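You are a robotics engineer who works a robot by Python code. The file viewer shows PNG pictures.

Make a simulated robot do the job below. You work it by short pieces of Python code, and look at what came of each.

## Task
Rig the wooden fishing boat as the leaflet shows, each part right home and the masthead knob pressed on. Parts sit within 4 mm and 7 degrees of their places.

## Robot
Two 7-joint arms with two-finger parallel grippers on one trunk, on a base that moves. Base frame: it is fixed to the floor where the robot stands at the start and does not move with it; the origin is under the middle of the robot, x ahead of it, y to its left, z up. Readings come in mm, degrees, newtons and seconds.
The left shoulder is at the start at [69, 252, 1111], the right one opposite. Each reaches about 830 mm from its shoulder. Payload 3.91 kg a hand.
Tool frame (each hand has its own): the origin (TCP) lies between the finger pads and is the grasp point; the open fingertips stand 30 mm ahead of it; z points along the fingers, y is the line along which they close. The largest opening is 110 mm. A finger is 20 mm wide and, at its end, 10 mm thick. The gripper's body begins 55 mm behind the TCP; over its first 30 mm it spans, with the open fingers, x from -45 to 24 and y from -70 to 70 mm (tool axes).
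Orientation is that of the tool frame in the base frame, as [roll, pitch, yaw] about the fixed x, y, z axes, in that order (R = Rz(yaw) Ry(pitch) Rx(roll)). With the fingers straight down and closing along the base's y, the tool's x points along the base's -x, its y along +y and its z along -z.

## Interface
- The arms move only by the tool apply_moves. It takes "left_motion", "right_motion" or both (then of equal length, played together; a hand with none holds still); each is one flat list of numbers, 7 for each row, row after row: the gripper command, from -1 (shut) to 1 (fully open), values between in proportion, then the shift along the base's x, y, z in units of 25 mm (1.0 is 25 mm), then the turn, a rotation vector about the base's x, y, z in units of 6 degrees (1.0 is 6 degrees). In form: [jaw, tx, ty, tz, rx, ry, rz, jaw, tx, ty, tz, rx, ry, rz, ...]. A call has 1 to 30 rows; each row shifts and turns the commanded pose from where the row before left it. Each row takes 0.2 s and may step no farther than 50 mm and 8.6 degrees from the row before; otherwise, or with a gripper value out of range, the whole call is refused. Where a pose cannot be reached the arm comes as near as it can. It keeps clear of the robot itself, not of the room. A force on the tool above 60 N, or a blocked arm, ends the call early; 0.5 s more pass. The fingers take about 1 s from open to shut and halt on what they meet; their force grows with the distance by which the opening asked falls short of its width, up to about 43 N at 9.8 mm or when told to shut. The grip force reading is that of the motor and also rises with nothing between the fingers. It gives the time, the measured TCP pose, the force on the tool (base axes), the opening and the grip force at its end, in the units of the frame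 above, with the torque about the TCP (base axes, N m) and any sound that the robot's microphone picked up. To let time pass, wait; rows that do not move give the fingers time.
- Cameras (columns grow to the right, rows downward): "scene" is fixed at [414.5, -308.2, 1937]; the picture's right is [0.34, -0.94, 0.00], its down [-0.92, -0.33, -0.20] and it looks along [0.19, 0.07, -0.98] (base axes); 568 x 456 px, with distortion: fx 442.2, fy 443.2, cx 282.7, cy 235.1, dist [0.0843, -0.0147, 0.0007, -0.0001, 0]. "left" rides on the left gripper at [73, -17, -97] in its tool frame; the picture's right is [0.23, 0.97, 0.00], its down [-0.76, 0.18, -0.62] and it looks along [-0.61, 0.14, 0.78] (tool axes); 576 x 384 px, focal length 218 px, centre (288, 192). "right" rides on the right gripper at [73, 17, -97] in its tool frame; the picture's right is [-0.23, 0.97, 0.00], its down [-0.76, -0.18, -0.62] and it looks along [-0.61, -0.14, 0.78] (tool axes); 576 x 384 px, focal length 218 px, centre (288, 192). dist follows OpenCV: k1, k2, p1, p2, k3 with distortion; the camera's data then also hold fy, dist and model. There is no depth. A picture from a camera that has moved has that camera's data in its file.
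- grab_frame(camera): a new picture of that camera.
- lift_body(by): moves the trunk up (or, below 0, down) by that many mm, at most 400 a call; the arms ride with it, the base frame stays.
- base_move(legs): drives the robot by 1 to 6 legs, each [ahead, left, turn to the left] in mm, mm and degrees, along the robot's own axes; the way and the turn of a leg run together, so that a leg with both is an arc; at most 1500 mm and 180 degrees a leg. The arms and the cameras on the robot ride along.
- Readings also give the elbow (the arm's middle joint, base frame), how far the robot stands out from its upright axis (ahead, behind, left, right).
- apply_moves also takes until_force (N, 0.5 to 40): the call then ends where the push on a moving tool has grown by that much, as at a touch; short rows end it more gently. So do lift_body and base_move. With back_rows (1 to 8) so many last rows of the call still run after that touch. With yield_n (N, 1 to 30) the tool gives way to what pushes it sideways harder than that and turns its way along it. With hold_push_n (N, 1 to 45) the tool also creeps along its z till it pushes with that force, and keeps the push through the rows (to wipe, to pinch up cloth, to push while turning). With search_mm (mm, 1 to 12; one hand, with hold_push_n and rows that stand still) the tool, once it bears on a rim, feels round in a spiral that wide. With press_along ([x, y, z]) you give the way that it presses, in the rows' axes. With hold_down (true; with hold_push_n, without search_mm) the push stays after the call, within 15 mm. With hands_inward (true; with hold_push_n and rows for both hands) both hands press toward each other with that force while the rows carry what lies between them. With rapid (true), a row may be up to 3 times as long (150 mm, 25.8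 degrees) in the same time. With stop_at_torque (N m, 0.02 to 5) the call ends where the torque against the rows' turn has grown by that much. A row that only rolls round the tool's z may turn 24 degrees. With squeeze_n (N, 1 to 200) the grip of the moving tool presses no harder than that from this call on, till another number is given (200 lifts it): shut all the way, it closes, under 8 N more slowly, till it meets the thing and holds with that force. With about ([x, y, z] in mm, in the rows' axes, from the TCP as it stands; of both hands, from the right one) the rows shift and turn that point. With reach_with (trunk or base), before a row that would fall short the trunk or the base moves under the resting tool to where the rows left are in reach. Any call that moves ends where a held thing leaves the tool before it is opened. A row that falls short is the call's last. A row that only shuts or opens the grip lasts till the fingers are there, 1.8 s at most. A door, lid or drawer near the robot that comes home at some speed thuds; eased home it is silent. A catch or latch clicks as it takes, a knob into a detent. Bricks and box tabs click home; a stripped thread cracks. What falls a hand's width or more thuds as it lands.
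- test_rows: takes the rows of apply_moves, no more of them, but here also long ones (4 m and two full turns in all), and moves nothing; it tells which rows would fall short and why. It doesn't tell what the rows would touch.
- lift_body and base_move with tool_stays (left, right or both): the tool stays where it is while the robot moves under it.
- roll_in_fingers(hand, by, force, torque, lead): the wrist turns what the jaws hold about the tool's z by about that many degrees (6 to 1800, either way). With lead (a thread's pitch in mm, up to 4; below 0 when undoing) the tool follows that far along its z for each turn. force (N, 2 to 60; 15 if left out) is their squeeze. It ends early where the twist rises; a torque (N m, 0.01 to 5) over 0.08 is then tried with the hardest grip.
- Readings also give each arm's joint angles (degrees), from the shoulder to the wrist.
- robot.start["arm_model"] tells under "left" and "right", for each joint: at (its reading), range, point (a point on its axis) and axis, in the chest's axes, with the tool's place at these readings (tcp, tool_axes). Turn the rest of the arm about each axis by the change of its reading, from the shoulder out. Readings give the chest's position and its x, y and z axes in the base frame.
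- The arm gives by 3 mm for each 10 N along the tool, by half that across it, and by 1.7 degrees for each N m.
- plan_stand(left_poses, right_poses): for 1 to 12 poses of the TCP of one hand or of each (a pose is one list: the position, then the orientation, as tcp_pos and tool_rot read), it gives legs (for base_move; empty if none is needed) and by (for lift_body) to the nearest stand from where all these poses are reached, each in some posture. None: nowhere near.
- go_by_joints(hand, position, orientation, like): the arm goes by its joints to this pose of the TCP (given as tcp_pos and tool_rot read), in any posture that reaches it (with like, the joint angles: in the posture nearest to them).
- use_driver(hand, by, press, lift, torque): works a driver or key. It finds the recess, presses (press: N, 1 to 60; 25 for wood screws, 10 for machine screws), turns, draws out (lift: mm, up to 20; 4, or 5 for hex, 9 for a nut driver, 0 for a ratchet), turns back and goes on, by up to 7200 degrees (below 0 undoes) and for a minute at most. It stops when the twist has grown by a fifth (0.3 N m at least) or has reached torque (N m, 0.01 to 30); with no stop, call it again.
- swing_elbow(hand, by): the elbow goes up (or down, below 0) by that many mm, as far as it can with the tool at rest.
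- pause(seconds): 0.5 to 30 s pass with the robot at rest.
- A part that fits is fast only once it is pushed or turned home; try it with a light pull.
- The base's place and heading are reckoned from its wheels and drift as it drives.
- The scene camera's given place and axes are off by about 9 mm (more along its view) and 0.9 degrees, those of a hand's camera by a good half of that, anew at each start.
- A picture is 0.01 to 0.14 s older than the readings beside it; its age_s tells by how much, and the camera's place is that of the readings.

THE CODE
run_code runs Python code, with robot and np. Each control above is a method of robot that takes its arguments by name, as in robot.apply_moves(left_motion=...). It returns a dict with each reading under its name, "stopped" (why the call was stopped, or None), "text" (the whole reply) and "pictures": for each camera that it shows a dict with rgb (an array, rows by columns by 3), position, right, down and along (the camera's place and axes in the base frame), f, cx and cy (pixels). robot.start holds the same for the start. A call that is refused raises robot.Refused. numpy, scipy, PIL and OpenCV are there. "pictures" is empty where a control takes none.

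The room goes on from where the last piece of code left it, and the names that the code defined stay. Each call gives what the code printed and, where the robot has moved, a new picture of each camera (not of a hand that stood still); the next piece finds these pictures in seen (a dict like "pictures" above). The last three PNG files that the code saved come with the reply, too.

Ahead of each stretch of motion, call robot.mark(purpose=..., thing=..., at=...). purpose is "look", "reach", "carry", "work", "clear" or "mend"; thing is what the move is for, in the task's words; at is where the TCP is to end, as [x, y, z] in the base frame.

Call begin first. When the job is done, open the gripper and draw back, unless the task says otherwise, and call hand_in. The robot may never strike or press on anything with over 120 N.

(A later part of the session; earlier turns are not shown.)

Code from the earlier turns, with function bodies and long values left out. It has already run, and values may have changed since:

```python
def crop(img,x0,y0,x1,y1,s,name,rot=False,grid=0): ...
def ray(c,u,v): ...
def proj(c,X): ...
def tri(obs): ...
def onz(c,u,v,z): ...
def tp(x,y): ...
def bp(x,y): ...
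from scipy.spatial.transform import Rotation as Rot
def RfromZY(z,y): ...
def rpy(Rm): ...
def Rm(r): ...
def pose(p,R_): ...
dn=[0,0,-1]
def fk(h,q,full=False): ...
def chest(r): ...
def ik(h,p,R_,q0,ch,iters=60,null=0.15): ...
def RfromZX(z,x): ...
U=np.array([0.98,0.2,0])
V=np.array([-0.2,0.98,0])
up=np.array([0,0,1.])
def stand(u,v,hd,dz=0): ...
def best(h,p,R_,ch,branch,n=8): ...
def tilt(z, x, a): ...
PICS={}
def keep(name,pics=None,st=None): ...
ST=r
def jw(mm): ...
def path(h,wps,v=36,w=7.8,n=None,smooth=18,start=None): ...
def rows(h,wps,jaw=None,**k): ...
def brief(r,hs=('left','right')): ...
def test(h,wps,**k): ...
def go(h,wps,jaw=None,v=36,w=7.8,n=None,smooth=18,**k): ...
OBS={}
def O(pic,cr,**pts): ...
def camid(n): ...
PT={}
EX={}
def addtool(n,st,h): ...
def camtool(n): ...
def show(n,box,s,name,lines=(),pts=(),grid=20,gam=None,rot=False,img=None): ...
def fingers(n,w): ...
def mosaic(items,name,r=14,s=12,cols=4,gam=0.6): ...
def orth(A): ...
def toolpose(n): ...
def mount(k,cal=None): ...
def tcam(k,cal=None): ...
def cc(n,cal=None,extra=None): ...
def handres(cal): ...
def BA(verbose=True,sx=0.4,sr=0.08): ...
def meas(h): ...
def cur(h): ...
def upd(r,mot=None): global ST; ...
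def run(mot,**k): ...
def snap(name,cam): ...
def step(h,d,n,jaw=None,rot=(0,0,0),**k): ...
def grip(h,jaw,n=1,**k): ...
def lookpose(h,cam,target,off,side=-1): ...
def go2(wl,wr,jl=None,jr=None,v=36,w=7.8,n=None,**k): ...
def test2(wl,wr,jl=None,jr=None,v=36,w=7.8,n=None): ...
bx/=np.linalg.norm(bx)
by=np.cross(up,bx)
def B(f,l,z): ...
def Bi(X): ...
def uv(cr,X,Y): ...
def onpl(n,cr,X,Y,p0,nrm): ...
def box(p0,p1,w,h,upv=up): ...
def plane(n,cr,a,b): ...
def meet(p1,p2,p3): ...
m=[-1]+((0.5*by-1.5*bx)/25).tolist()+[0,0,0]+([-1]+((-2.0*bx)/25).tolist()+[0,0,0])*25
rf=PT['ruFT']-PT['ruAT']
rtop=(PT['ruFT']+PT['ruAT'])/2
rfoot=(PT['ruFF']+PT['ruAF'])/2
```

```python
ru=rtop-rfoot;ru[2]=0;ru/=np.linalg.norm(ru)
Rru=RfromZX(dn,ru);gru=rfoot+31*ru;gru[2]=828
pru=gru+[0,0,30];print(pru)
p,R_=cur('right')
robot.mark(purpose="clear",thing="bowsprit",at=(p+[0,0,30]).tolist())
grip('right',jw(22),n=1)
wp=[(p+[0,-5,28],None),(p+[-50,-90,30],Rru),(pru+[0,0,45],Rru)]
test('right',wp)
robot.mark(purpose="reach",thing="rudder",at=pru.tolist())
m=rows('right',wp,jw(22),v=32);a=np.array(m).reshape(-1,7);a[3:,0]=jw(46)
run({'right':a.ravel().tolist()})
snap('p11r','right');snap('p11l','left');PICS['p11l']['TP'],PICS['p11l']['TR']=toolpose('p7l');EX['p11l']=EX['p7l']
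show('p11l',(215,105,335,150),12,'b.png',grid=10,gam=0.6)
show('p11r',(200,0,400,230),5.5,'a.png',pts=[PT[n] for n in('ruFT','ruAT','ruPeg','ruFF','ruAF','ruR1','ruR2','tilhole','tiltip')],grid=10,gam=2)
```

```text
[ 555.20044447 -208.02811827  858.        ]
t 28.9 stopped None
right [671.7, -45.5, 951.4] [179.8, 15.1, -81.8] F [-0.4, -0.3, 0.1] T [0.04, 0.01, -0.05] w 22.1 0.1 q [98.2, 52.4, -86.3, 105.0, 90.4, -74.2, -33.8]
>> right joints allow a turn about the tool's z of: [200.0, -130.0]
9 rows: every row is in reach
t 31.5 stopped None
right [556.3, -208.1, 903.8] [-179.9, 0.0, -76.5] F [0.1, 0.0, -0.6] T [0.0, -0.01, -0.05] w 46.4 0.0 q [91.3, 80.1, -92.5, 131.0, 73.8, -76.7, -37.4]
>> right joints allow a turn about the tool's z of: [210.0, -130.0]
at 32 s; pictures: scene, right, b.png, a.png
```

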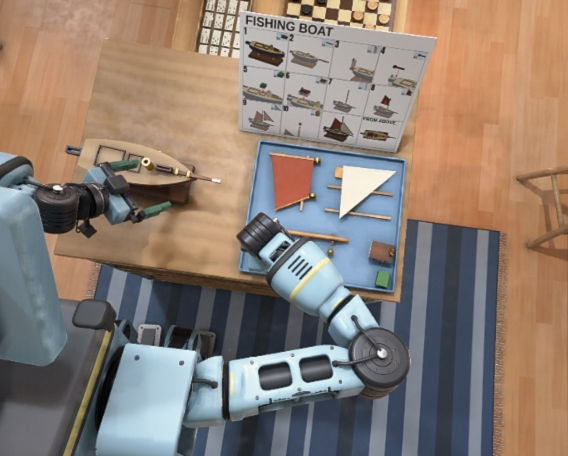

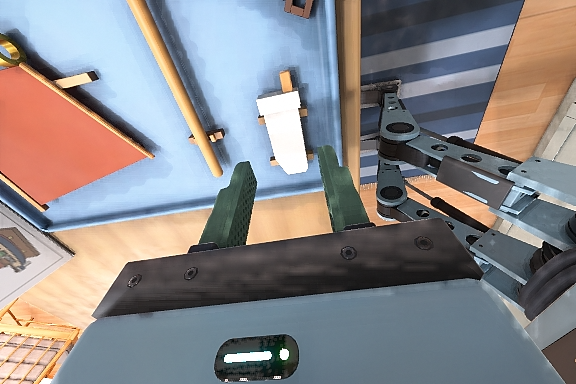

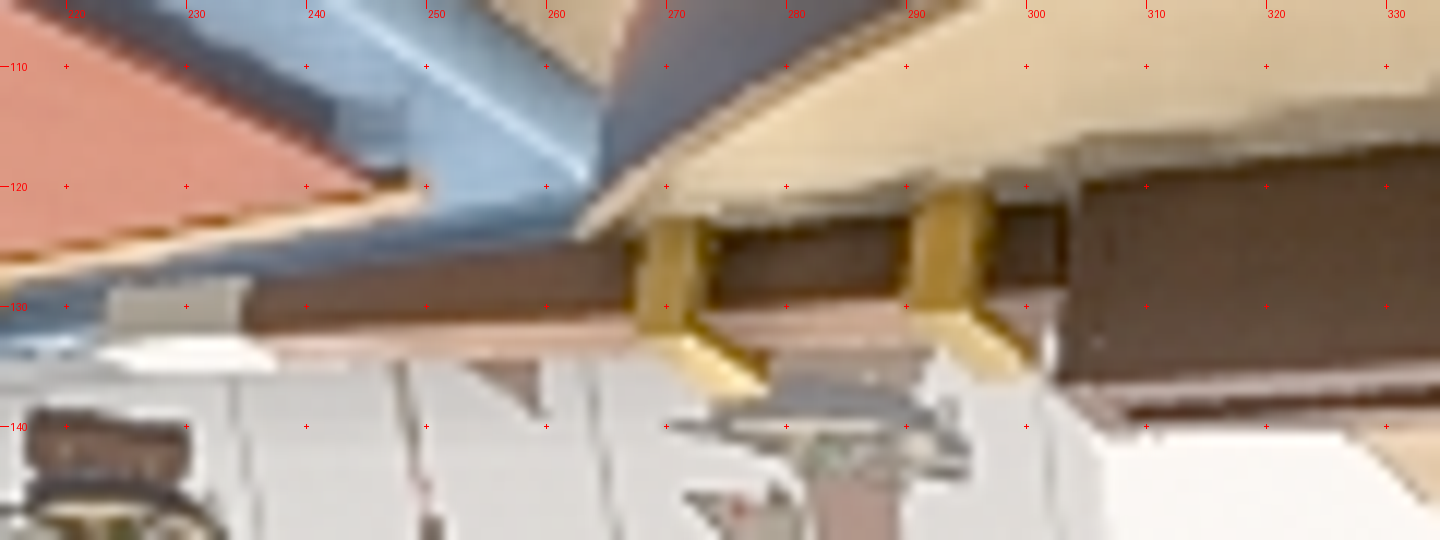

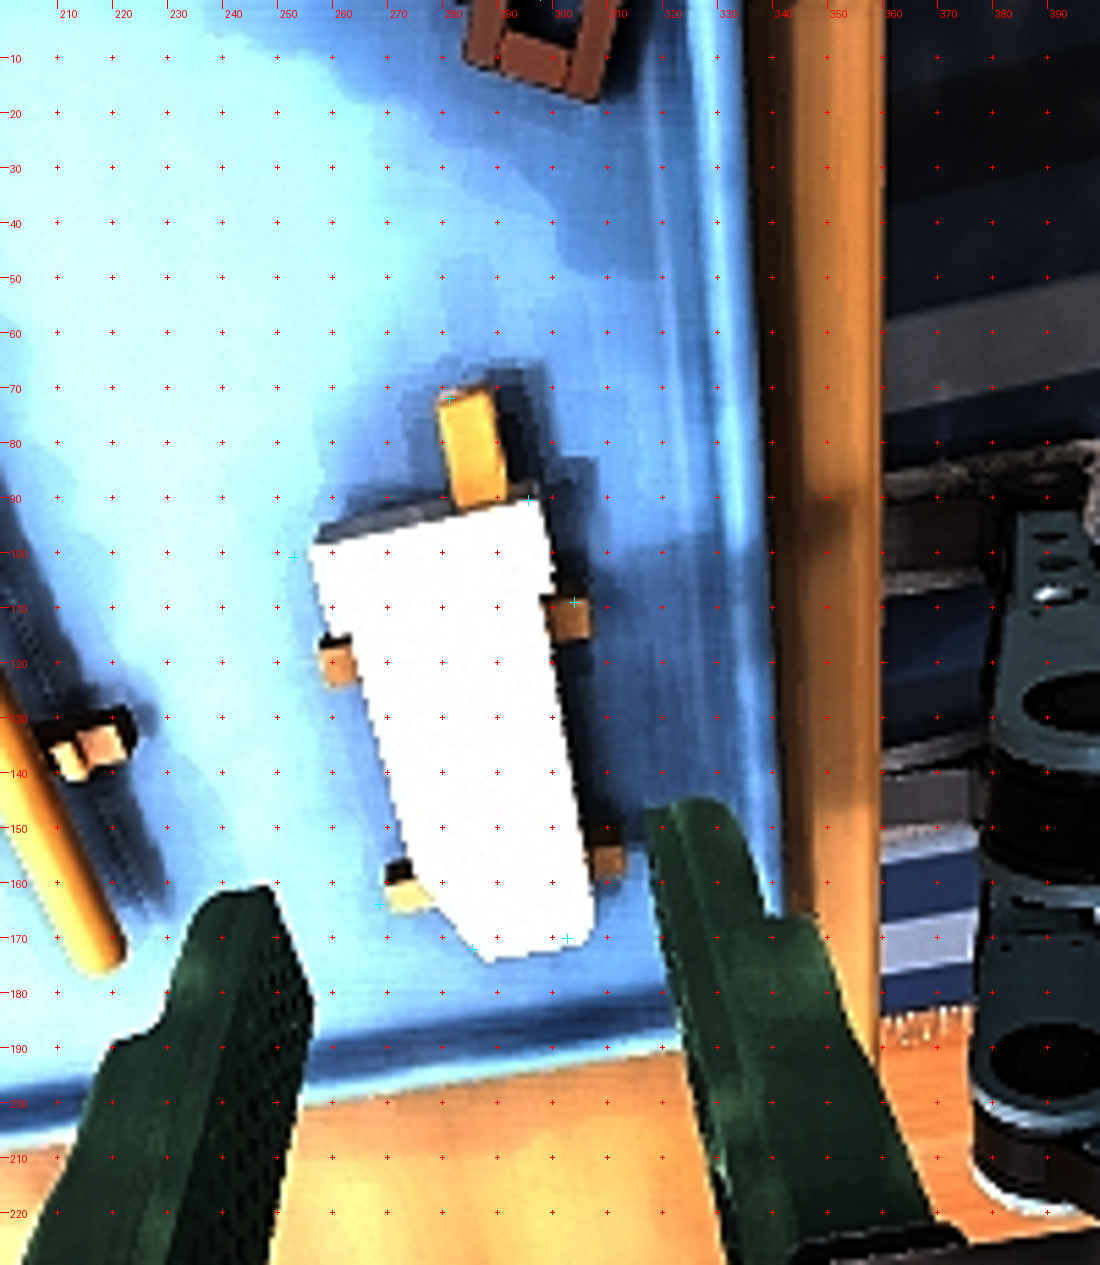

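```python
O('p11r',(200,0,5.5),ruFT=(311,545),ruAT=(539,498),ruPeg=(463,396),ruFF=(489,963),ruAF=(585,945),ruR2=(589,620),ruR1=(390,897),mfoot=(100,950))
show('p11r',(0,20,180,230),6.5,'a.png',pts=[PT[n] for n in('peak','boom','rC')],grid=10)
BA(['ruFT','ruAT','ruPeg','ruFF','ruAF','ruR1','ruR2','tilhole','tiltip','knob','mfoot','mtop','sock','hoop1'])
```

```text
r [ 0.91 -2.2  -8.36  0.02  0.51 -0.6 ] +- [0.22 0.38 0.57 0.08 0.08 0.06]
l [ 1.69  0.1  -5.92  0.17  0.42 -0.05] +- [0.18 0.38 0.56 0.09 0.07 0.06]
s [-12.9    1.87   8.41  -0.17   0.7   -0.45] +- [3.9  5.22 1.46 0.27 0.19 0.07]
d [1.65 1.97 0.1 ] +- [0.88 0.79 0.12]
g [  9.53  30.18   0.52  23.28 -63.08  45.73  25.12] +- [0.11 0.48 0.17 0.44 0.58 0.36 0.21]
hand res 1.2 cost 99 ex {}
tiltip [ 604.2 -311.4  828.1] [0.4 0.6 0.6] {}
knob [ 622.8 -360.1  835.4] [0.4 0.6 0.6] {}
mfoot [ 619.  -174.7  837.6] [0.4 0.5 0.7] {'p11r': 1.8}
tilhole [ 550.3 -298.9  832.9] [0.5 0.7 0.9] {}
mtop [ 666.7 -394.3  836.6] [0.4 0.6 0.6] {}
sock [651.2 113.2 953.3] [0.8 0.4 0.7] {}
hoop1 [664.2  19.5 930.5] [0.6 0.5 0.6] {}
ruFT [ 578.8 -243.   841.1] [0.4 0.5 0.8] {}
ruAT [ 549.1 -249.4  841. ] [0.4 0.5 0.7] {}
ruPeg [ 558.8 -261.   842.3] [0.4 0.5 2.2] {}
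ruFF [ 554.  -176.4  838.8] [0.5 0.7 1.4] {}
ruAF [ 538.4 -180.3  838.9] [0.5 0.8 1.5] {}
ruR1 [ 570.5 -185.1  832.7] [0.4 0.5 0.7] {}
ruR2 [ 540.8 -231.7  833.6] [0.5 0.6 1.7] {}
at 32 s; pictures: a.png
```

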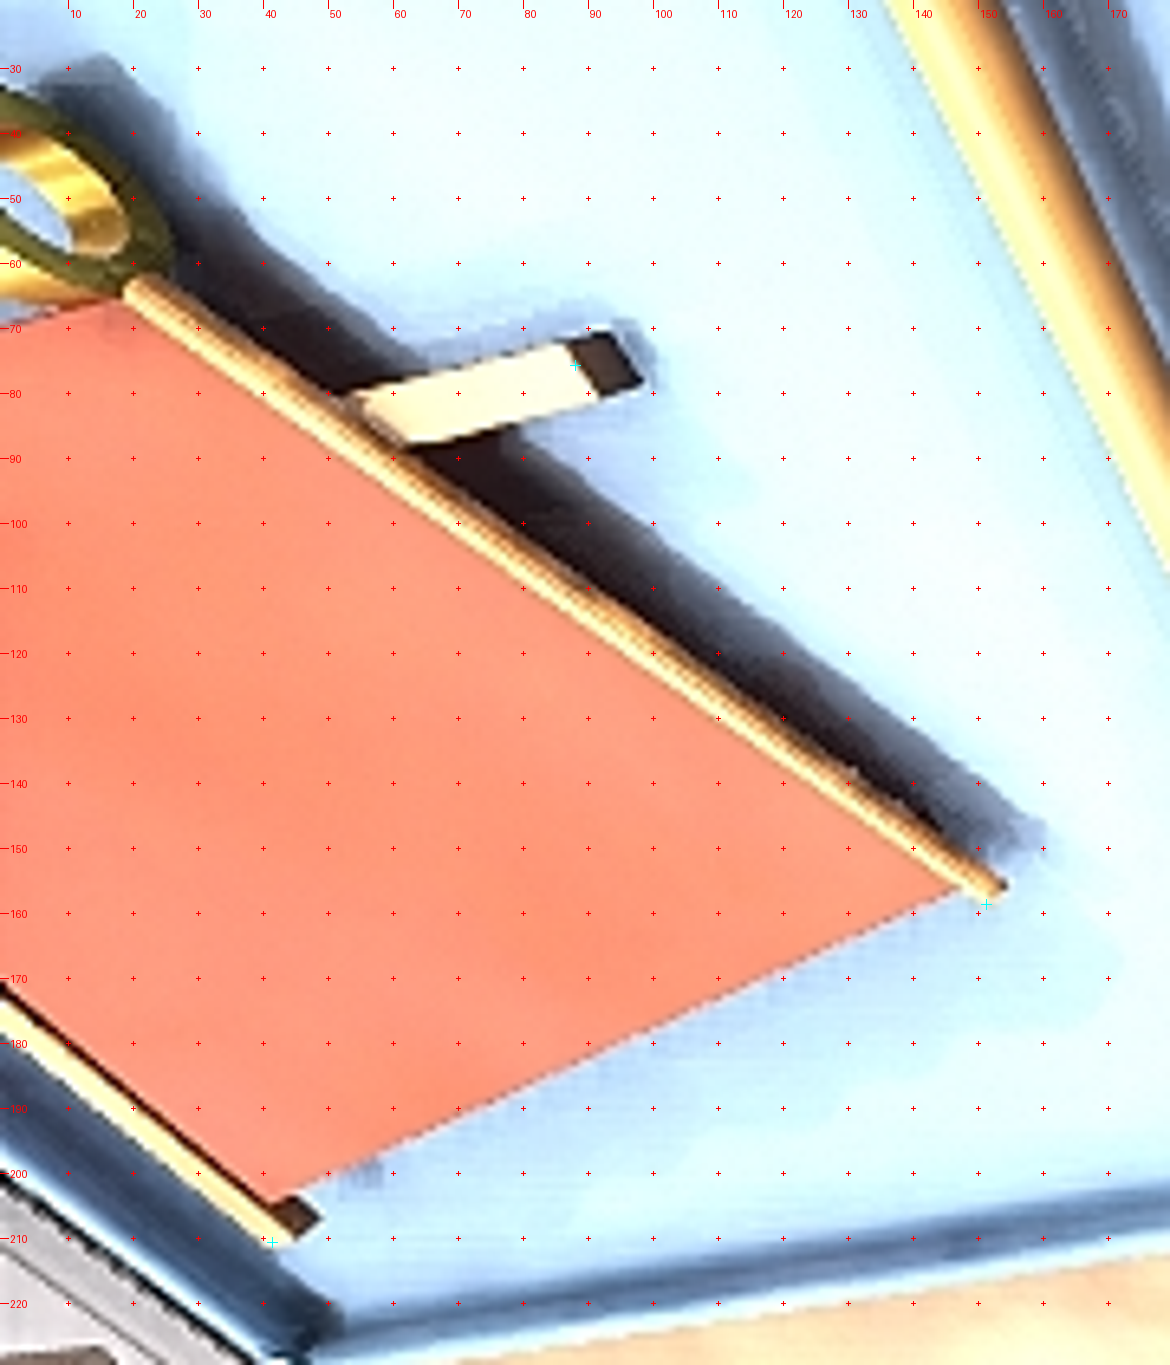

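```python
O('p11r',(0,20,6.5),peak=(998,896),boom=(283,1243),rC=(583,370))
cr=(200,0,5.5);e=[onpl('p11r',cr,*q,[0,0,839],up) for q in((351,637),(413,872),(541,600),(587,860))];print(np.round(e,1))
ru=(e[0]-e[1])+(e[2]-e[3]);ru/=np.linalg.norm(ru);rf=np.cross(up,ru);print(ru,rf,[(x-e[0])@rf for x in e])
cen=np.mean(e,0);rO=cen+ru*(((PT['ruFT']+PT['ruAT'])/2-cen)@ru);rO[2]=836   # head top, mid plane
RU=np.stack([rf,up,ru],1);print(np.linalg.det(RU))
def Ri(X): return (RU.T@(X-rO)).round(1)
print({n:Ri(PT[n]).tolist() for n in('ruFT','ruAT','ruPeg','ruFF','ruAF','ruR1','ruR2')})
print('head bottom',Ri(onpl('p11r',cr,331,633,[0,0,841],up)),Ri(onpl('p11r',cr,556,593,[0,0,841],up)),'peg',[Ri(onpl('p11r',cr,*q,[0,0,839.5],up)) for q in((437,402),(489,390),(456,511),(507,500))])
Rru=RfromZX(dn,ru);pru=rO-40*ru;pru[2]=858.5;print(pru)
go('right',[(pru,Rru)],v=14,until_force=4)
grip('right',-1,squeeze_n=20)
snap('p12r','right');show('p12r',(220,90,360,220),7,'a.png',grid=10,gam=2)
```

```text
[[ 574.1 -230.4  839. ]
 [ 566.2 -193.5  839. ]
 [ 548.1 -236.   839. ]
 [ 539.  -196.2  839. ]]
[ 0.21642952 -0.97629825  0.        ] [ 0.97629825  0.21642952 -0.        ] [np.float64(0.0), np.float64(0.28467920198713487), np.float64(-26.653026032006583), np.float64(-26.937705233993714)]
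0.9999999999999999
{'ruFT': [15.1, 5.1, 0.1], 'ruAT': [-15.2, 5.0, -0.1], 'ruPeg': [-8.3, 6.3, 13.3], 'ruFF': [5.4, 2.8, -70.4], 'ruAF': [-10.7, 2.9, -69.9], 'ruR1': [19.6, -3.3, -58.2], 'ruR2': [-19.5, -2.4, -19.2]}
head bottom [ 15.5   5.  -11.5] [-15.5   5.  -12.3] peg [array([-4.8,  3.5, 12.8]), array([-11.4,   3.5,  12.8]), array([-4.5,  3.5,  0. ]), array([-11.2,   3.5,   0.1])]
[ 555.32326462 -207.16465843  858.5       ]
t 33.9 stopped None
right [556.4, -208.1, 859.3] [-179.8, 0.0, -77.6] F [-0.3, -0.8, 0.0] T [-0.04, -0.03, 0.0] w 46.4 0.2 q [90.3, 77.3, -99.2, 127.4, 68.6, -70.6, -35.2]
>> right joints allow a turn about the tool's z of: [210.0, -130.0]
t 35.5 stopped None
right [556.4, -208.2, 859.4] [-179.7, 0.0, -77.6] F [-0.7, -1.2, -0.1] T [0.0, 0.02, 0.03] w 26.2 21.0 q [90.3, 77.4, -99.2, 127.4, 68.5, -70.7, -35.2]
>> right joints allow a turn about the tool's z of: [210.0, -130.0]
at 36 s; pictures: scene, right, a.png
```

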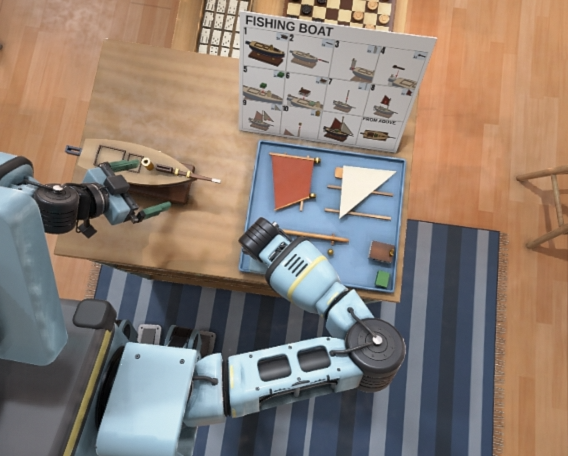

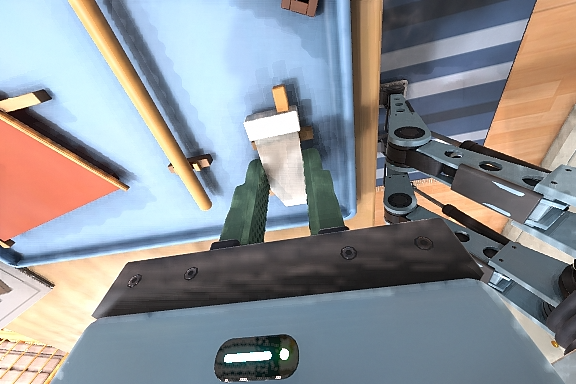

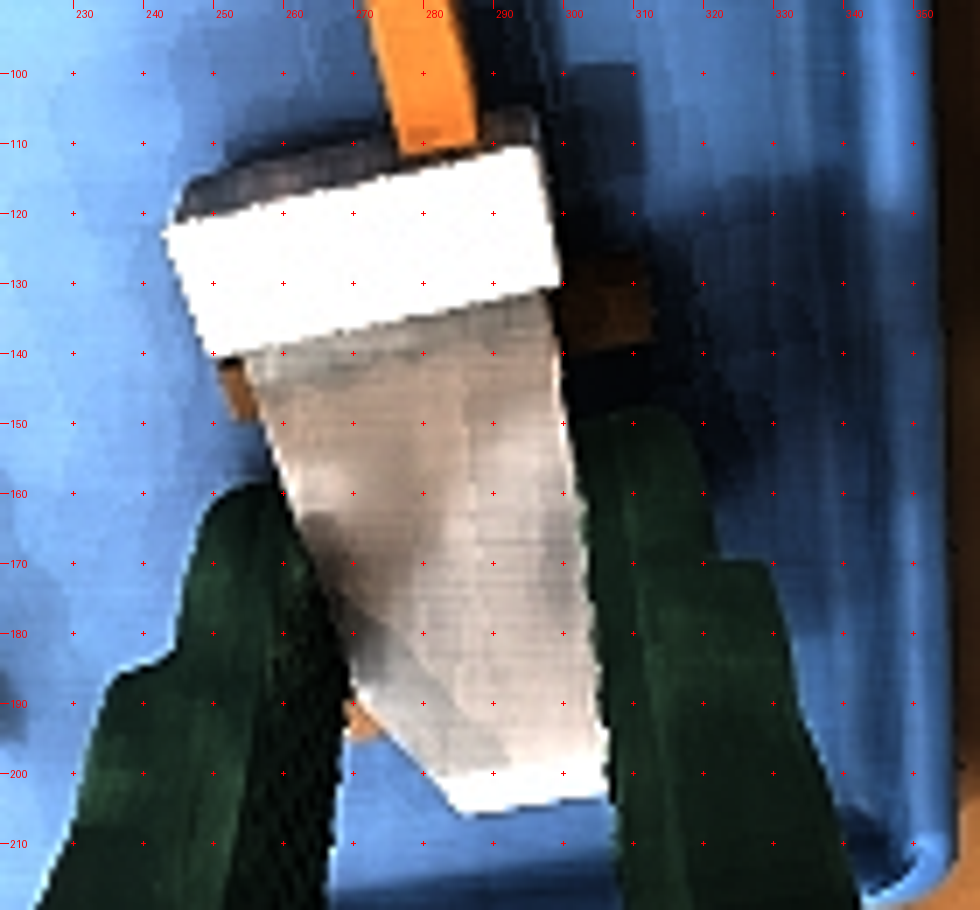

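```python
def tool_on(k,cr,X,Y,p0,nrm):
    o,d=ray(tcam(k),*uv(cr,X,Y));nrm=np.array(nrm,float);return o+d*((np.array(p0)-o)@nrm)/(d@nrm)
t_,R_=toolpose('p12r');zf=(R_.T@(rO+[0,0,5]-t_))[2];print(zf,R_.T@(rO-t_))
cs=[tool_on('r',(220,90,7),*q,[0,0,zf],[0,0,1]) for q in((160,230),(534,146),(207,359),(561,288))];print(np.round(cs,1))
print(tool_on('r',(220,90,7),463,816,[0,0,zf+2],[0,0,1]))
# rudder in right tool frame
Tr_p=np.array([(cs[0][0]+cs[1][0])/2,0,zf+5]);Tr_R=np.array([[0,-1,0],[0,0,-1],[1,0,0.]]).T
Tr_R=np.stack([[0,-1,0],[0,0,-1],[1,0,0.]],1);print(Tr_p,np.linalg.det(Tr_R),R_@Tr_R)
Gl_p=np.array([1,0,19.5]);Gl_R=RfromZX([0,0,-1],[-1,0,0])
def hand_for(partp,partR,Tp,TR): R_=partR@TR.T;return partp-R_@Tp,R_
def track(h,wps,q0=None,start=None,ch=None):
    pp,rr=path(h,wps,start=start);q=np.array(ST[h+'_joint angles']) if q0 is None else q0;worst=99;we=0
    for p,R_ in zip(pp[1:],rr[1:]):
        q,e,m,el=ik(h,p,R_.as_matrix(),q,ch or chest(ST),14,null=0.1);worst=min(worst,m);we=max(we,e)
    return q,round(worst),round(we,1),el.round()
fin=(B(-181,0,1010),RfromZX(dn,-bx))
res=[]
for pos in([540,20,1060],[580,60,1070],[560,-40,1060],[520,80,1060]):
  for yaw in(-90,-120,-60):
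    for tl in(0,-25,-45):
        Rp=Rm([0,0,yaw+11.5+270])@np.eye(3)
        # p axis azimuth = yaw ; tilt turns u toward the left hand
        pa=Rm([0,0,yaw+11.5])@[1,0,0];fa=np.cross(pa,up);Rp=np.stack([fa,pa,up],1);Rp=Rot.from_rotvec(np.radians(-tl)*fa).as_matrix()@Rp
        pr,Rr=hand_for(np.array(pos,float),Rp,Tr_p,Tr_R);pl_,Rl=pos+Rp@Gl_p,Rp@Gl_R
        a=track('right',[(cur('right')[0]+[0,0,80],None),(pr,Rr)]);b=track('left',[(pl_,Rl)])
        print(pos,yaw,tl,Rr[:,2].round(1),a[0].round(),a[1:3],b[0].round(),b[1:3])
```

```text
18.402599374713034 [39.14559433  2.29589691 23.40254918]
[[ 39.9 -15.4  18.4]
 [ 39.9  15.2  18.4]
 [ 28.4 -15.3  18.4]
 [ 28.2  15.1  18.4]]
[-28.89778409  -6.06490723  20.40259937]
[39.90087799  0.         23.40259937] 1.0 [[ 9.76525548e-01 -4.31560873e-03  2.15358374e-01]
 [ 2.15355144e-01 -1.20525050e-03 -9.76535053e-01]
 [ 4.47390398e-03  9.99989961e-01 -2.47569370e-04]]
[540, 20, 1060] -90 0 [-0.2  1.   0. ] [ 104.   68. -119.  120. -163.  -41.   45.] (0, np.float64(111.1)) [122.  -7. -89.  88. 102. -89. -86.] (16, np.float64(0.0))
[540, 20, 1060] -90 -25 [-0.2  0.9 -0.4] [  32.   20.    6.  128.   92. -101. -172.] (0, np.float64(243.9)) [114.   8. -85. 105.  93. -69. -84.] (24, np.float64(0.0))
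[540, 20, 1060] -90 -45 [-0.1  0.7 -0.7] [  48.   45.  -16.  131.   94.  -90. -172.] (0, np.float64(181.9)) [116.  18. -95. 114.  90. -40. -84.] (21, np.float64(0.0))
[540, 20, 1060] -120 0 [0.3 0.9 0. ] [ 56.  76. -75. 139. -99. -17. -27.] (0, np.float64(193.9)) [ 121.   -7.  -89.   88.  101.  -90. -116.] (16, np.float64(0.0))
[540, 20, 1060] -120 -25 [ 0.3  0.9 -0.4] [  83.   82.  -85.  144.   43.  -19. -151.] (0, np.float64(184.9)) [ 108.    5.  -80.   94.  103.  -79. -122.] (24, np.float64(0.0))
[540, 20, 1060] -120 -45 [ 0.2  0.7 -0.7] [  94.   76.  -78.  144.   72.  -49. -160.] (0, np.float64(127.9)) [ 137.    6. -121.   96.  -11.   40.    9.] (13, np.float64(0.0))
[540, 20, 1060] -60 0 [-0.7  0.7  0. ] [ 61.  50. -55.  99. 151. -79.  90.] (10, np.float64(0.0)) [122.  -7. -90.  88. 102. -89. -56.] (16, np.float64(0.0))
[540, 20, 1060] -60 -25 [-0.6  0.7 -0.4] [ 83.  57. -71. 106. 139. -74.  99.] (11, np.float64(0.0)) [119.   5. -89. 111.  81. -71. -43.] (24, np.float64(0.0))
[540, 20, 1060] -60 -45 [-0.5  0.5 -0.7] [ 98.  57. -79. 112. 126. -75. 111.] (11, np.float64(0.0)) [118.  13. -95. 124.  55. -57. -27.] (20, np.float64(0.0))
[580, 60, 1070] -90 0 [-0.2  1.   0. ] [ 36.  40. -23. 113. -56.  57. -69.] (0, np.float64(83.6)) [122.  -3. -90.  84. 102. -91. -94.] (20, np.float64(0.0))
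[580, 60, 1070] -90 -25 [-0.2  0.9 -0.4] [  41.   25.   -6.  120.   91.  -91. -172.] (0, np.float64(241.9)) [113.  12. -83. 100.  96. -72. -94.] (24, np.float64(0.0))
[580, 60, 1070] -90 -45 [-0.1  0.7 -0.7] [  60.   42.  -28.  122.   93.  -87. -172.] (0, np.float64(180.7)) [111.  23. -88. 108.  98. -47. -98.] (23, np.float64(0.0))
[580, 60, 1070] -120 0 [0.3 0.9 0. ] [ 54.  66. -64. 133. -73.  -8. -51.] (0, np.float64(147.9)) [ 121.   -3.  -89.   84.  101.  -92. -124.] (20, np.float64(0.0))
[580, 60, 1070] -120 -25 [ 0.3  0.9 -0.4] [  98.   71.  -95.  141.   42.  -22. -143.] (0, np.float64(120.2)) [ 108.    8.  -77.   88.  104.  -83. -131.] (24, np.float64(0.0))
[580, 60, 1070] -120 -45 [ 0.2  0.7 -0.7] [ 101.   65.  -82.  140.   72.  -50. -158.] (0, np.float64(56.9)) [ 131.   11. -116.   89.  -20.   51.   13.] (11, np.float64(0.0))
[580, 60, 1070] -60 0 [-0.7  0.7  0. ] [ 65.  40. -51.  88. 146. -83.  95.] (9, np.float64(0.0)) [122.  -3. -90.  84. 102. -91. -65.] (20, np.float64(0.0))
[580, 60, 1070] -60 -25 [-0.6  0.7 -0.4] [ 85.  47. -68.  95. 137. -78. 101.] (11, np.float64(0.0)) [118.  11. -88. 107.  84. -71. -53.] (24, np.float64(0.0))
[580, 60, 1070] -60 -45 [-0.5  0.5 -0.7] [100.  48. -78. 101. 126. -78. 111.] (11, np.float64(0.0)) [118.  20. -94. 120.  62. -52. -39.] (22, np.float64(0.0))
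[560, -40, 1060] -90 0 [-0.2  1.   0. ] [ 115.   73. -130.  114. -164.  -52.   48.] (0, np.float64(80.0)) [121. -19. -89.  71. 101. -91. -91.] (4, np.float64(0.0))
[560, -40, 1060] -90 -25 [-0.2  0.9 -0.4] [  38.   73.  -25.  122.  130.  -56. -172.] (0, np.float64(417.2)) [113.  -3. -85.  92.  92. -70. -86.] (20, np.float64(0.0))
[560, -40, 1060] -90 -45 [-0.1  0.7 -0.7] [  40.   37.    3.  126.   95. -107. -172.] (0, np.float64(223.5)) [115.   7. -94. 104.  90. -41. -83.] (24, np.float64(0.0))
[560, -40, 1060] -120 0 [0.3 0.9 0. ] [  60.   86.  -80.  134. -130.  -25.    7.] (0, np.float64(166.3)) [ 121.  -19.  -89.   72.  101.  -91. -121.] (4, np.float64(0.0))
[560, -40, 1060] -120 -25 [ 0.3  0.9 -0.4] [   7.  105.  -16.  143.   50.    4. -156.] (0, np.float64(141.7)) [ 109.   -6.  -80.   81.  102.  -79. -125.] (17, np.float64(0.0))
[560, -40, 1060] -120 -45 [ 0.2  0.7 -0.7] [  85.   88.  -69.  144.   88.  -43. -172.] (0, np.float64(90.9)) [ 134.   -4. -119.   85.  -10.   42.   12.] (15, np.float64(0.0))
[560, -40, 1060] -60 0 [-0.7  0.7  0. ] [ 65.  57. -59.  94. 157. -87.  84.] (6, np.float64(0.0)) [121. -19. -89.  71. 101. -91. -61.] (4, np.float64(0.0))
[560, -40, 1060] -60 -25 [-0.6  0.7 -0.4] [ 85.  63. -73. 101. 144. -81.  91.] (11, np.float64(0.0)) [118.  -5. -89.  98.  81. -71. -46.] (18, np.float64(0.0))
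[560, -40, 1060] -60 -45 [-0.5  0.5 -0.7] [ 99.  64. -79. 108. 130. -81. 102.] (11, np.float64(0.0)) [117.   2. -94. 113.  56. -57. -28.] (24, np.float64(0.0))
[520, 80, 1060] -90 0 [-0.2  1.   0. ] [ 105.   59. -120.  123. -149.  -32.   32.] (0, np.float64(139.1)) [122.   4. -90. 101. 102. -89. -84.] (24, np.float64(0.0))
[520, 80, 1060] -90 -25 [-0.2  0.9 -0.4] [  38.   39.  -19.  131.   93.  -71. -172.] (0, np.float64(216.3)) [114.  19. -85. 115.  94. -69. -84.] (22, np.float64(0.0))
[520, 80, 1060] -90 -45 [-0.1  0.7 -0.7] [  74.   55.  -52.  133.   94.  -66. -172.] (0, np.float64(135.0)) [116.  29. -95. 123.  93. -40. -89.] (18, np.float64(0.0))
[520, 80, 1060] -120 0 [0.3 0.9 0. ] [ 60.  64. -80. 141. -58. -20. -73.] (0, np.float64(206.7)) [ 121.    4.  -89.  101.  102.  -89. -114.] (24, np.float64(0.0))
[520, 80, 1060] -120 -25 [ 0.3  0.9 -0.4] [  87.   68.  -90.  144.   22.  -33. -128.] (0, np.float64(209.4)) [ 108.   15.  -79.  105.  104.  -79. -122.] (22, np.float64(0.0))
[520, 80, 1060] -120 -45 [ 0.2  0.7 -0.7] [ 100.   61.  -85.  144.   59.  -55. -141.] (0, np.float64(143.4)) [ 138.   16. -122.  105.  -15.   41.    9.] (11, np.float64(0.0))
[520, 80, 1060] -60 0 [-0.7  0.7  0. ] [ 60.  42. -53. 101. 144. -73.  95.] (11, np.float64(0.0)) [122.   3. -90. 101. 102. -88. -54.] (24, np.float64(0.0))
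[520, 80, 1060] -60 -25 [-0.6  0.7 -0.4] [ 82.  49. -70. 108. 134. -68. 106.] (11, np.float64(0.0)) [119.  16. -89. 121.  82. -71. -43.] (22, np.float64(0.0))
[520, 80, 1060] -60 -45 [-0.5  0.5 -0.7] [ 99.  49. -79. 113. 122. -70. 120.] (11, np.float64(0.0)) [118.  25. -95. 134.  56. -56. -29.] (10, np.float64(0.0))
at 36 s; pictures: none, as the robot has not moved
```

```python
def hopose(pos,yaw,tl):
    pa=Rm([0,0,yaw+11.5])@[1,0,0];fa=np.cross(pa,up);Rp=Rot.from_rotvec(np.radians(-tl)*fa).as_matrix()@np.stack([fa,pa,up],1)
    pos=np.array(pos,float);return hand_for(pos,Rp,Tr_p,Tr_R),(pos+Rp@Gl_p,Rp@Gl_R),Rp
for pos in([620,40,1070],[600,100,1070],[640,100,1080],[580,30,1040]):
  for yaw in(-105,-120,-135):
    for tl in(-45,-60):
        (pr,Rr),(pl_,Rl),Rp=hopose(pos,yaw,tl)
        a=track('right',[(cur('right')[0]+[0,0,80],None),(pr,Rr)]);b=track('left',[(pl_,Rl)])
        if a[2]<2 and b[2]<2: print(pos,yaw,tl,Rr[:,2].round(1),a[0].round(),a[1],b[0].round(),b[1])
```

```text
[620, 40, 1070] -120 -60 [ 0.2  0.5 -0.9] [ 105.   59.  -77.  129.   87.  -69. -168.] 4 [ 117.   10. -106.   74.  -17.   58.    5.] 23
[620, 40, 1070] -135 -60 [ 0.3  0.4 -0.9] [ 109.   57.  -81.  134.   78.  -71. -144.] 3 [111.   1. -97.  56. -25.  80.  -1.] 23
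[600, 100, 1070] -120 -60 [ 0.2  0.5 -0.9] [ 109.   48.  -82.  129.   83.  -68. -156.] 3 [ 117.   20. -105.   83.  -20.   59.    5.] 22
[600, 100, 1070] -135 -60 [ 0.3  0.4 -0.9] [ 113.   45.  -86.  133.   74.  -72. -132.] 2 [111.  13. -97.  68. -26.  80.  -1.] 22
[640, 100, 1080] -120 -45 [ 0.2  0.7 -0.7] [ 106.   55.  -85.  126.   77.  -49. -163.] 2 [ 123.   12. -108.   73.  -28.   65.   12.] 9
[640, 100, 1080] -120 -60 [ 0.2  0.5 -0.9] [ 109.   47.  -81.  121.   86.  -69. -164.] 6 [ 115.   15. -103.   70.  -20.   66.    4.] 22
[640, 100, 1080] -135 -45 [ 0.4  0.6 -0.7] [ 107.   52.  -87.  133.   59.  -58. -134.] 1 [ 118.    5. -100.   58.  -34.   84.    1.] 11
[640, 100, 1080] -135 -60 [ 0.3  0.4 -0.9] [ 113.   45.  -84.  126.   77.  -71. -140.] 6 [111.   5. -96.  52. -25.  88.  -4.] 23
[580, 30, 1040] -120 -60 [ 0.2  0.5 -0.9] [ 102.   63.  -80.  138.   81.  -66. -162.] 0 [ 116.   12. -109.   85.  -17.   48.    4.] 23
at 36 s; pictures: none, as the robot has not moved
```

```python
(pr,Rr),(pl_,Rl),Rp=hopose([580,20,1020],-65,-45)
print(pr,Rr[:,2],pl_,Rl[:,2])
p,R_=cur('right')
Rmid=RfromZX(dn,-U-0.3*V)
wr=[(p+[0,0,45],None),(p+[10,50,150],Rmid),(pr,Rr)]
wl=[(cur('left')[0]+[-25,10,40],None),(pl_-45*Rl[:,2],Rl)]
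print(track('right',wr),track('left',wl))
test2(wl,wr,jl=jw(40))
N=max(len(rows('left',wl)),len(rows('right',wr)))//7
a=np.array(rows('left',wl,jw(40),n=N)).reshape(-1,7);b=np.array(rows('right',wr,n=N)).reshape(-1,7)
ex=np.tile(np.r_[jw(40),Rl[:,2]*15/25,0,0,0],(3,1));eb=np.tile([-1,0,0,0,0,0,0],(3,1))
print(robot.test_rows(left_motion=np.vstack([a,ex]).ravel().tolist(),right_motion=np.vstack([b,eb]).ravel().tolist())['text'])
```

```text
[ 606.6256468   -15.98249651 1008.33395532] [-0.42060323  0.56841264 -0.70710678] [ 570.99438023   30.48922364 1033.78858223] [ 0.42060323 -0.56841264 -0.70710678]
(array([ 92.12421929,  55.80437523, -76.85667255, 105.01669286,
       122.2344437 , -73.62660318, 108.7488754 ]), 11, np.float64(0.0), array([ 513., -379., 1142.])) (array([115.5401678 ,  19.03309102, -95.3774046 , 121.58876319,
        60.47587255, -49.84318469, -40.96017282]), 17, np.float64(0.0), array([ 437.,  469., 1230.]))
25 every row is in reach
every row is in reach
at 36 s; pictures: scene
```

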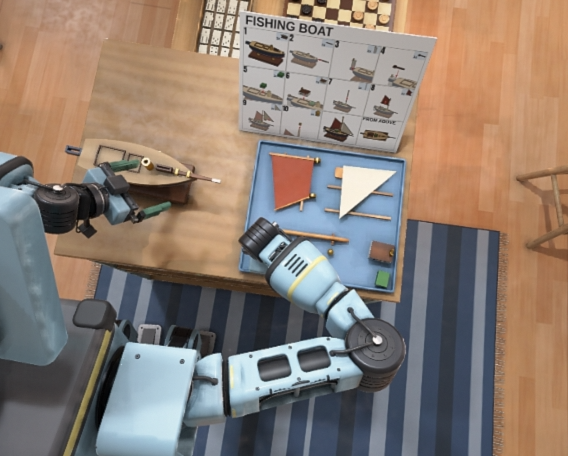

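```python
robot.mark(purpose="carry",thing="rudder",at=pr.tolist())
go2(wl,wr,jl=jw(34))
snap('p13r','right');snap('p13l','left')
def rudder_lines(p,R_):
    W=lambda X:np.array(X,float)@R_.T+p
    Ls=box([0,0,0],[0,0,-11.6],10,30.5,upv=np.array([1.,0,0]))+box([-8,0,0],[-8,0,13],6.6,6.6,upv=np.array([1.,0,0]))
    for s in(3,-3): Ls.append([[13.3,s,-11.6],[13.3,s,-57],[6,s,-69.3],[-10.5,s,-69.3],[-13.3,s,-63],[-13.3,s,-11.6]])
    return [W(l) for l in Ls]
t_,R_=toolpose('p13r');rp,rR=t_+R_@Tr_p,R_@Tr_R
tl_,Rl_=toolpose('p13l');print('rudder in left tool',Rl_.T@(rp-tl_),rpy(Gl_R.T.T@(Rl_.T@rR)))
show('p13l',(220,90,370,220),8,'a.png',rudder_lines(rp,rR),grid=10)
show('p13r',(200,40,360,220),6,'b.png',rudder_lines(rp,rR)+fingers('p13l',34),grid=10)
```

```text
t 41.0 stopped None
left [550.6, 56.0, 1064.5] [134.9, -0.4, 36.4] F [0.2, 0.4, -0.4] T [-0.05, 0.0, 0.05] w 34.1 0.1 q [143.7, 9.3, -121.9, 121.8, 50.4, -23.6, -10.8]
right [606.6, -16.7, 1008.6] [-179.8, -44.9, 126.3] F [-1.0, 0.3, 0.5] T [-0.02, 0.0, 0.01] w 26.2 18.7 q [96.5, 56.2, -82.8, 104.9, 124.5, -71.5, 107.3]
>> left joints allow a turn about the tool's z of: [160.0, -260.0]
>> right joints allow a turn about the tool's z of: [70.0, -290.0]
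rudder in left tool [ 1.67691957  1.99725673 64.44017239] [0.08, -0.38, 0.32]
at 41 s; pictures: scene, right, left, a.png, b.png
```

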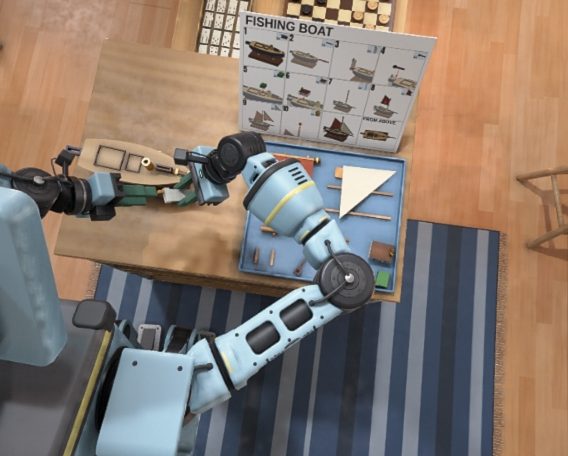

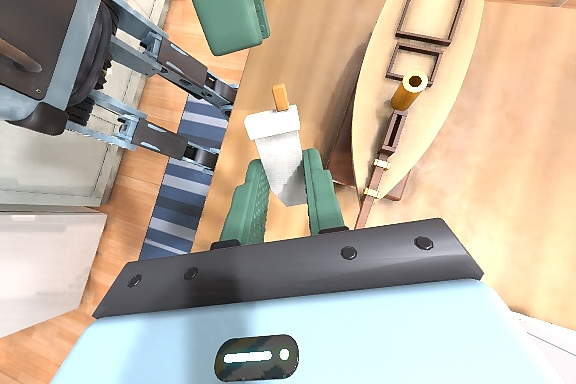

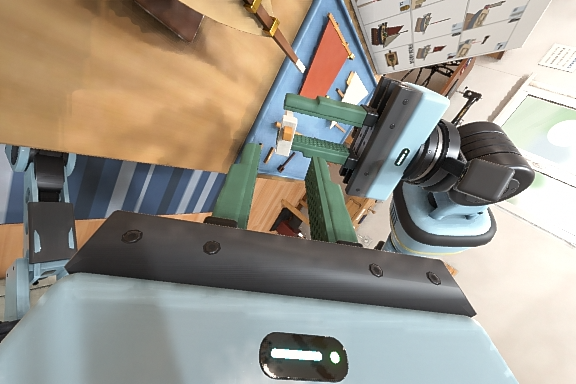

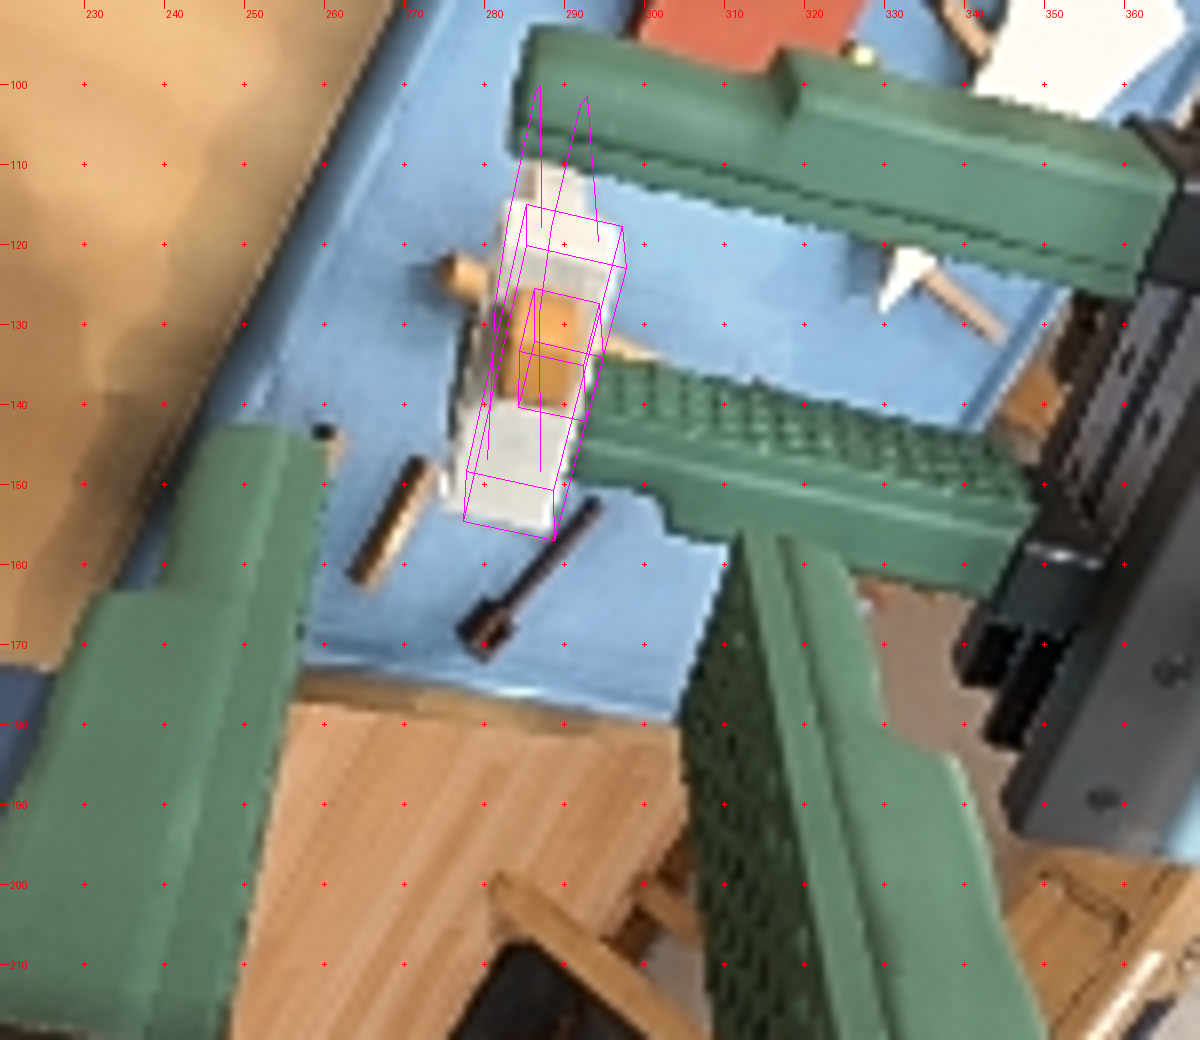

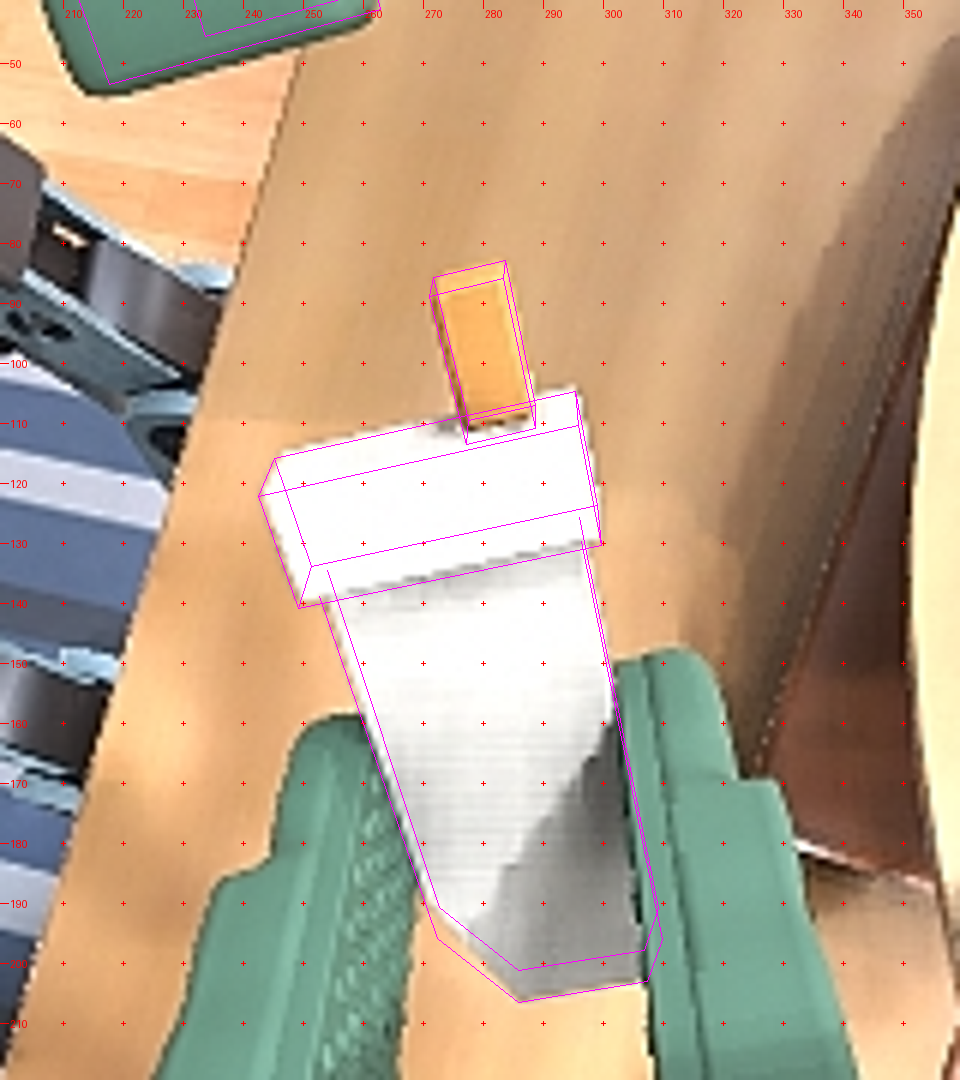

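```python
p,R_=cur('left');tgt=p+R_@[1.3,0.6,45]
robot.mark(purpose="reach",thing="rudder",at=tgt.tolist())
go('left',[(tgt,None)],v=14,until_force=4)
grip('left',-1,squeeze_n=25)
snap('p14r','right');snap('p14l','left')
t_,R_=toolpose('p14r');rp,rR=t_+R_@Tr_p,R_@Tr_R
print(ST['right_ft_force'])
show('p14l',(220,90,370,220),8,'a.png',rudder_lines(rp,rR),grid=10)
show('p14r',(200,40,360,220),6,'b.png',rudder_lines(rp,rR),grid=10)
show('p13r',(340,0,490,230),6,'c.png',pts=[PT[k] for k in('sock','hoop1','hoop2','jslot','bow','cSF','cPF')],grid=10,gam=1.5)
```

```text
t 43.2 stopped None
left [570.1, 29.6, 1032.7] [134.9, -0.4, 36.5] F [0.0, 0.2, 0.4] T [-0.02, 0.0, 0.03] w 34.1 0.0 q [137.1, 4.4, -121.6, 115.1, 47.3, -24.9, -10.5]
>> left joints allow a turn about the tool's z of: [140.0, -260.0]
t 46.1 stopped None
left [570.2, 30.0, 1033.0] [134.6, -0.2, 36.4] F [0.0, -1.3, 0.1] T [-0.17, -0.12, 0.02] w 11.3 21.2 q [136.6, 4.8, -121.3, 115.3, 46.6, -25.3, -10.4]
>> left joints allow a turn about the tool's z of: [140.0, -260.0]
[-0.9, 0.7, -0.1]
at 46 s; pictures: scene, left, a.png, b.png, c.png
```

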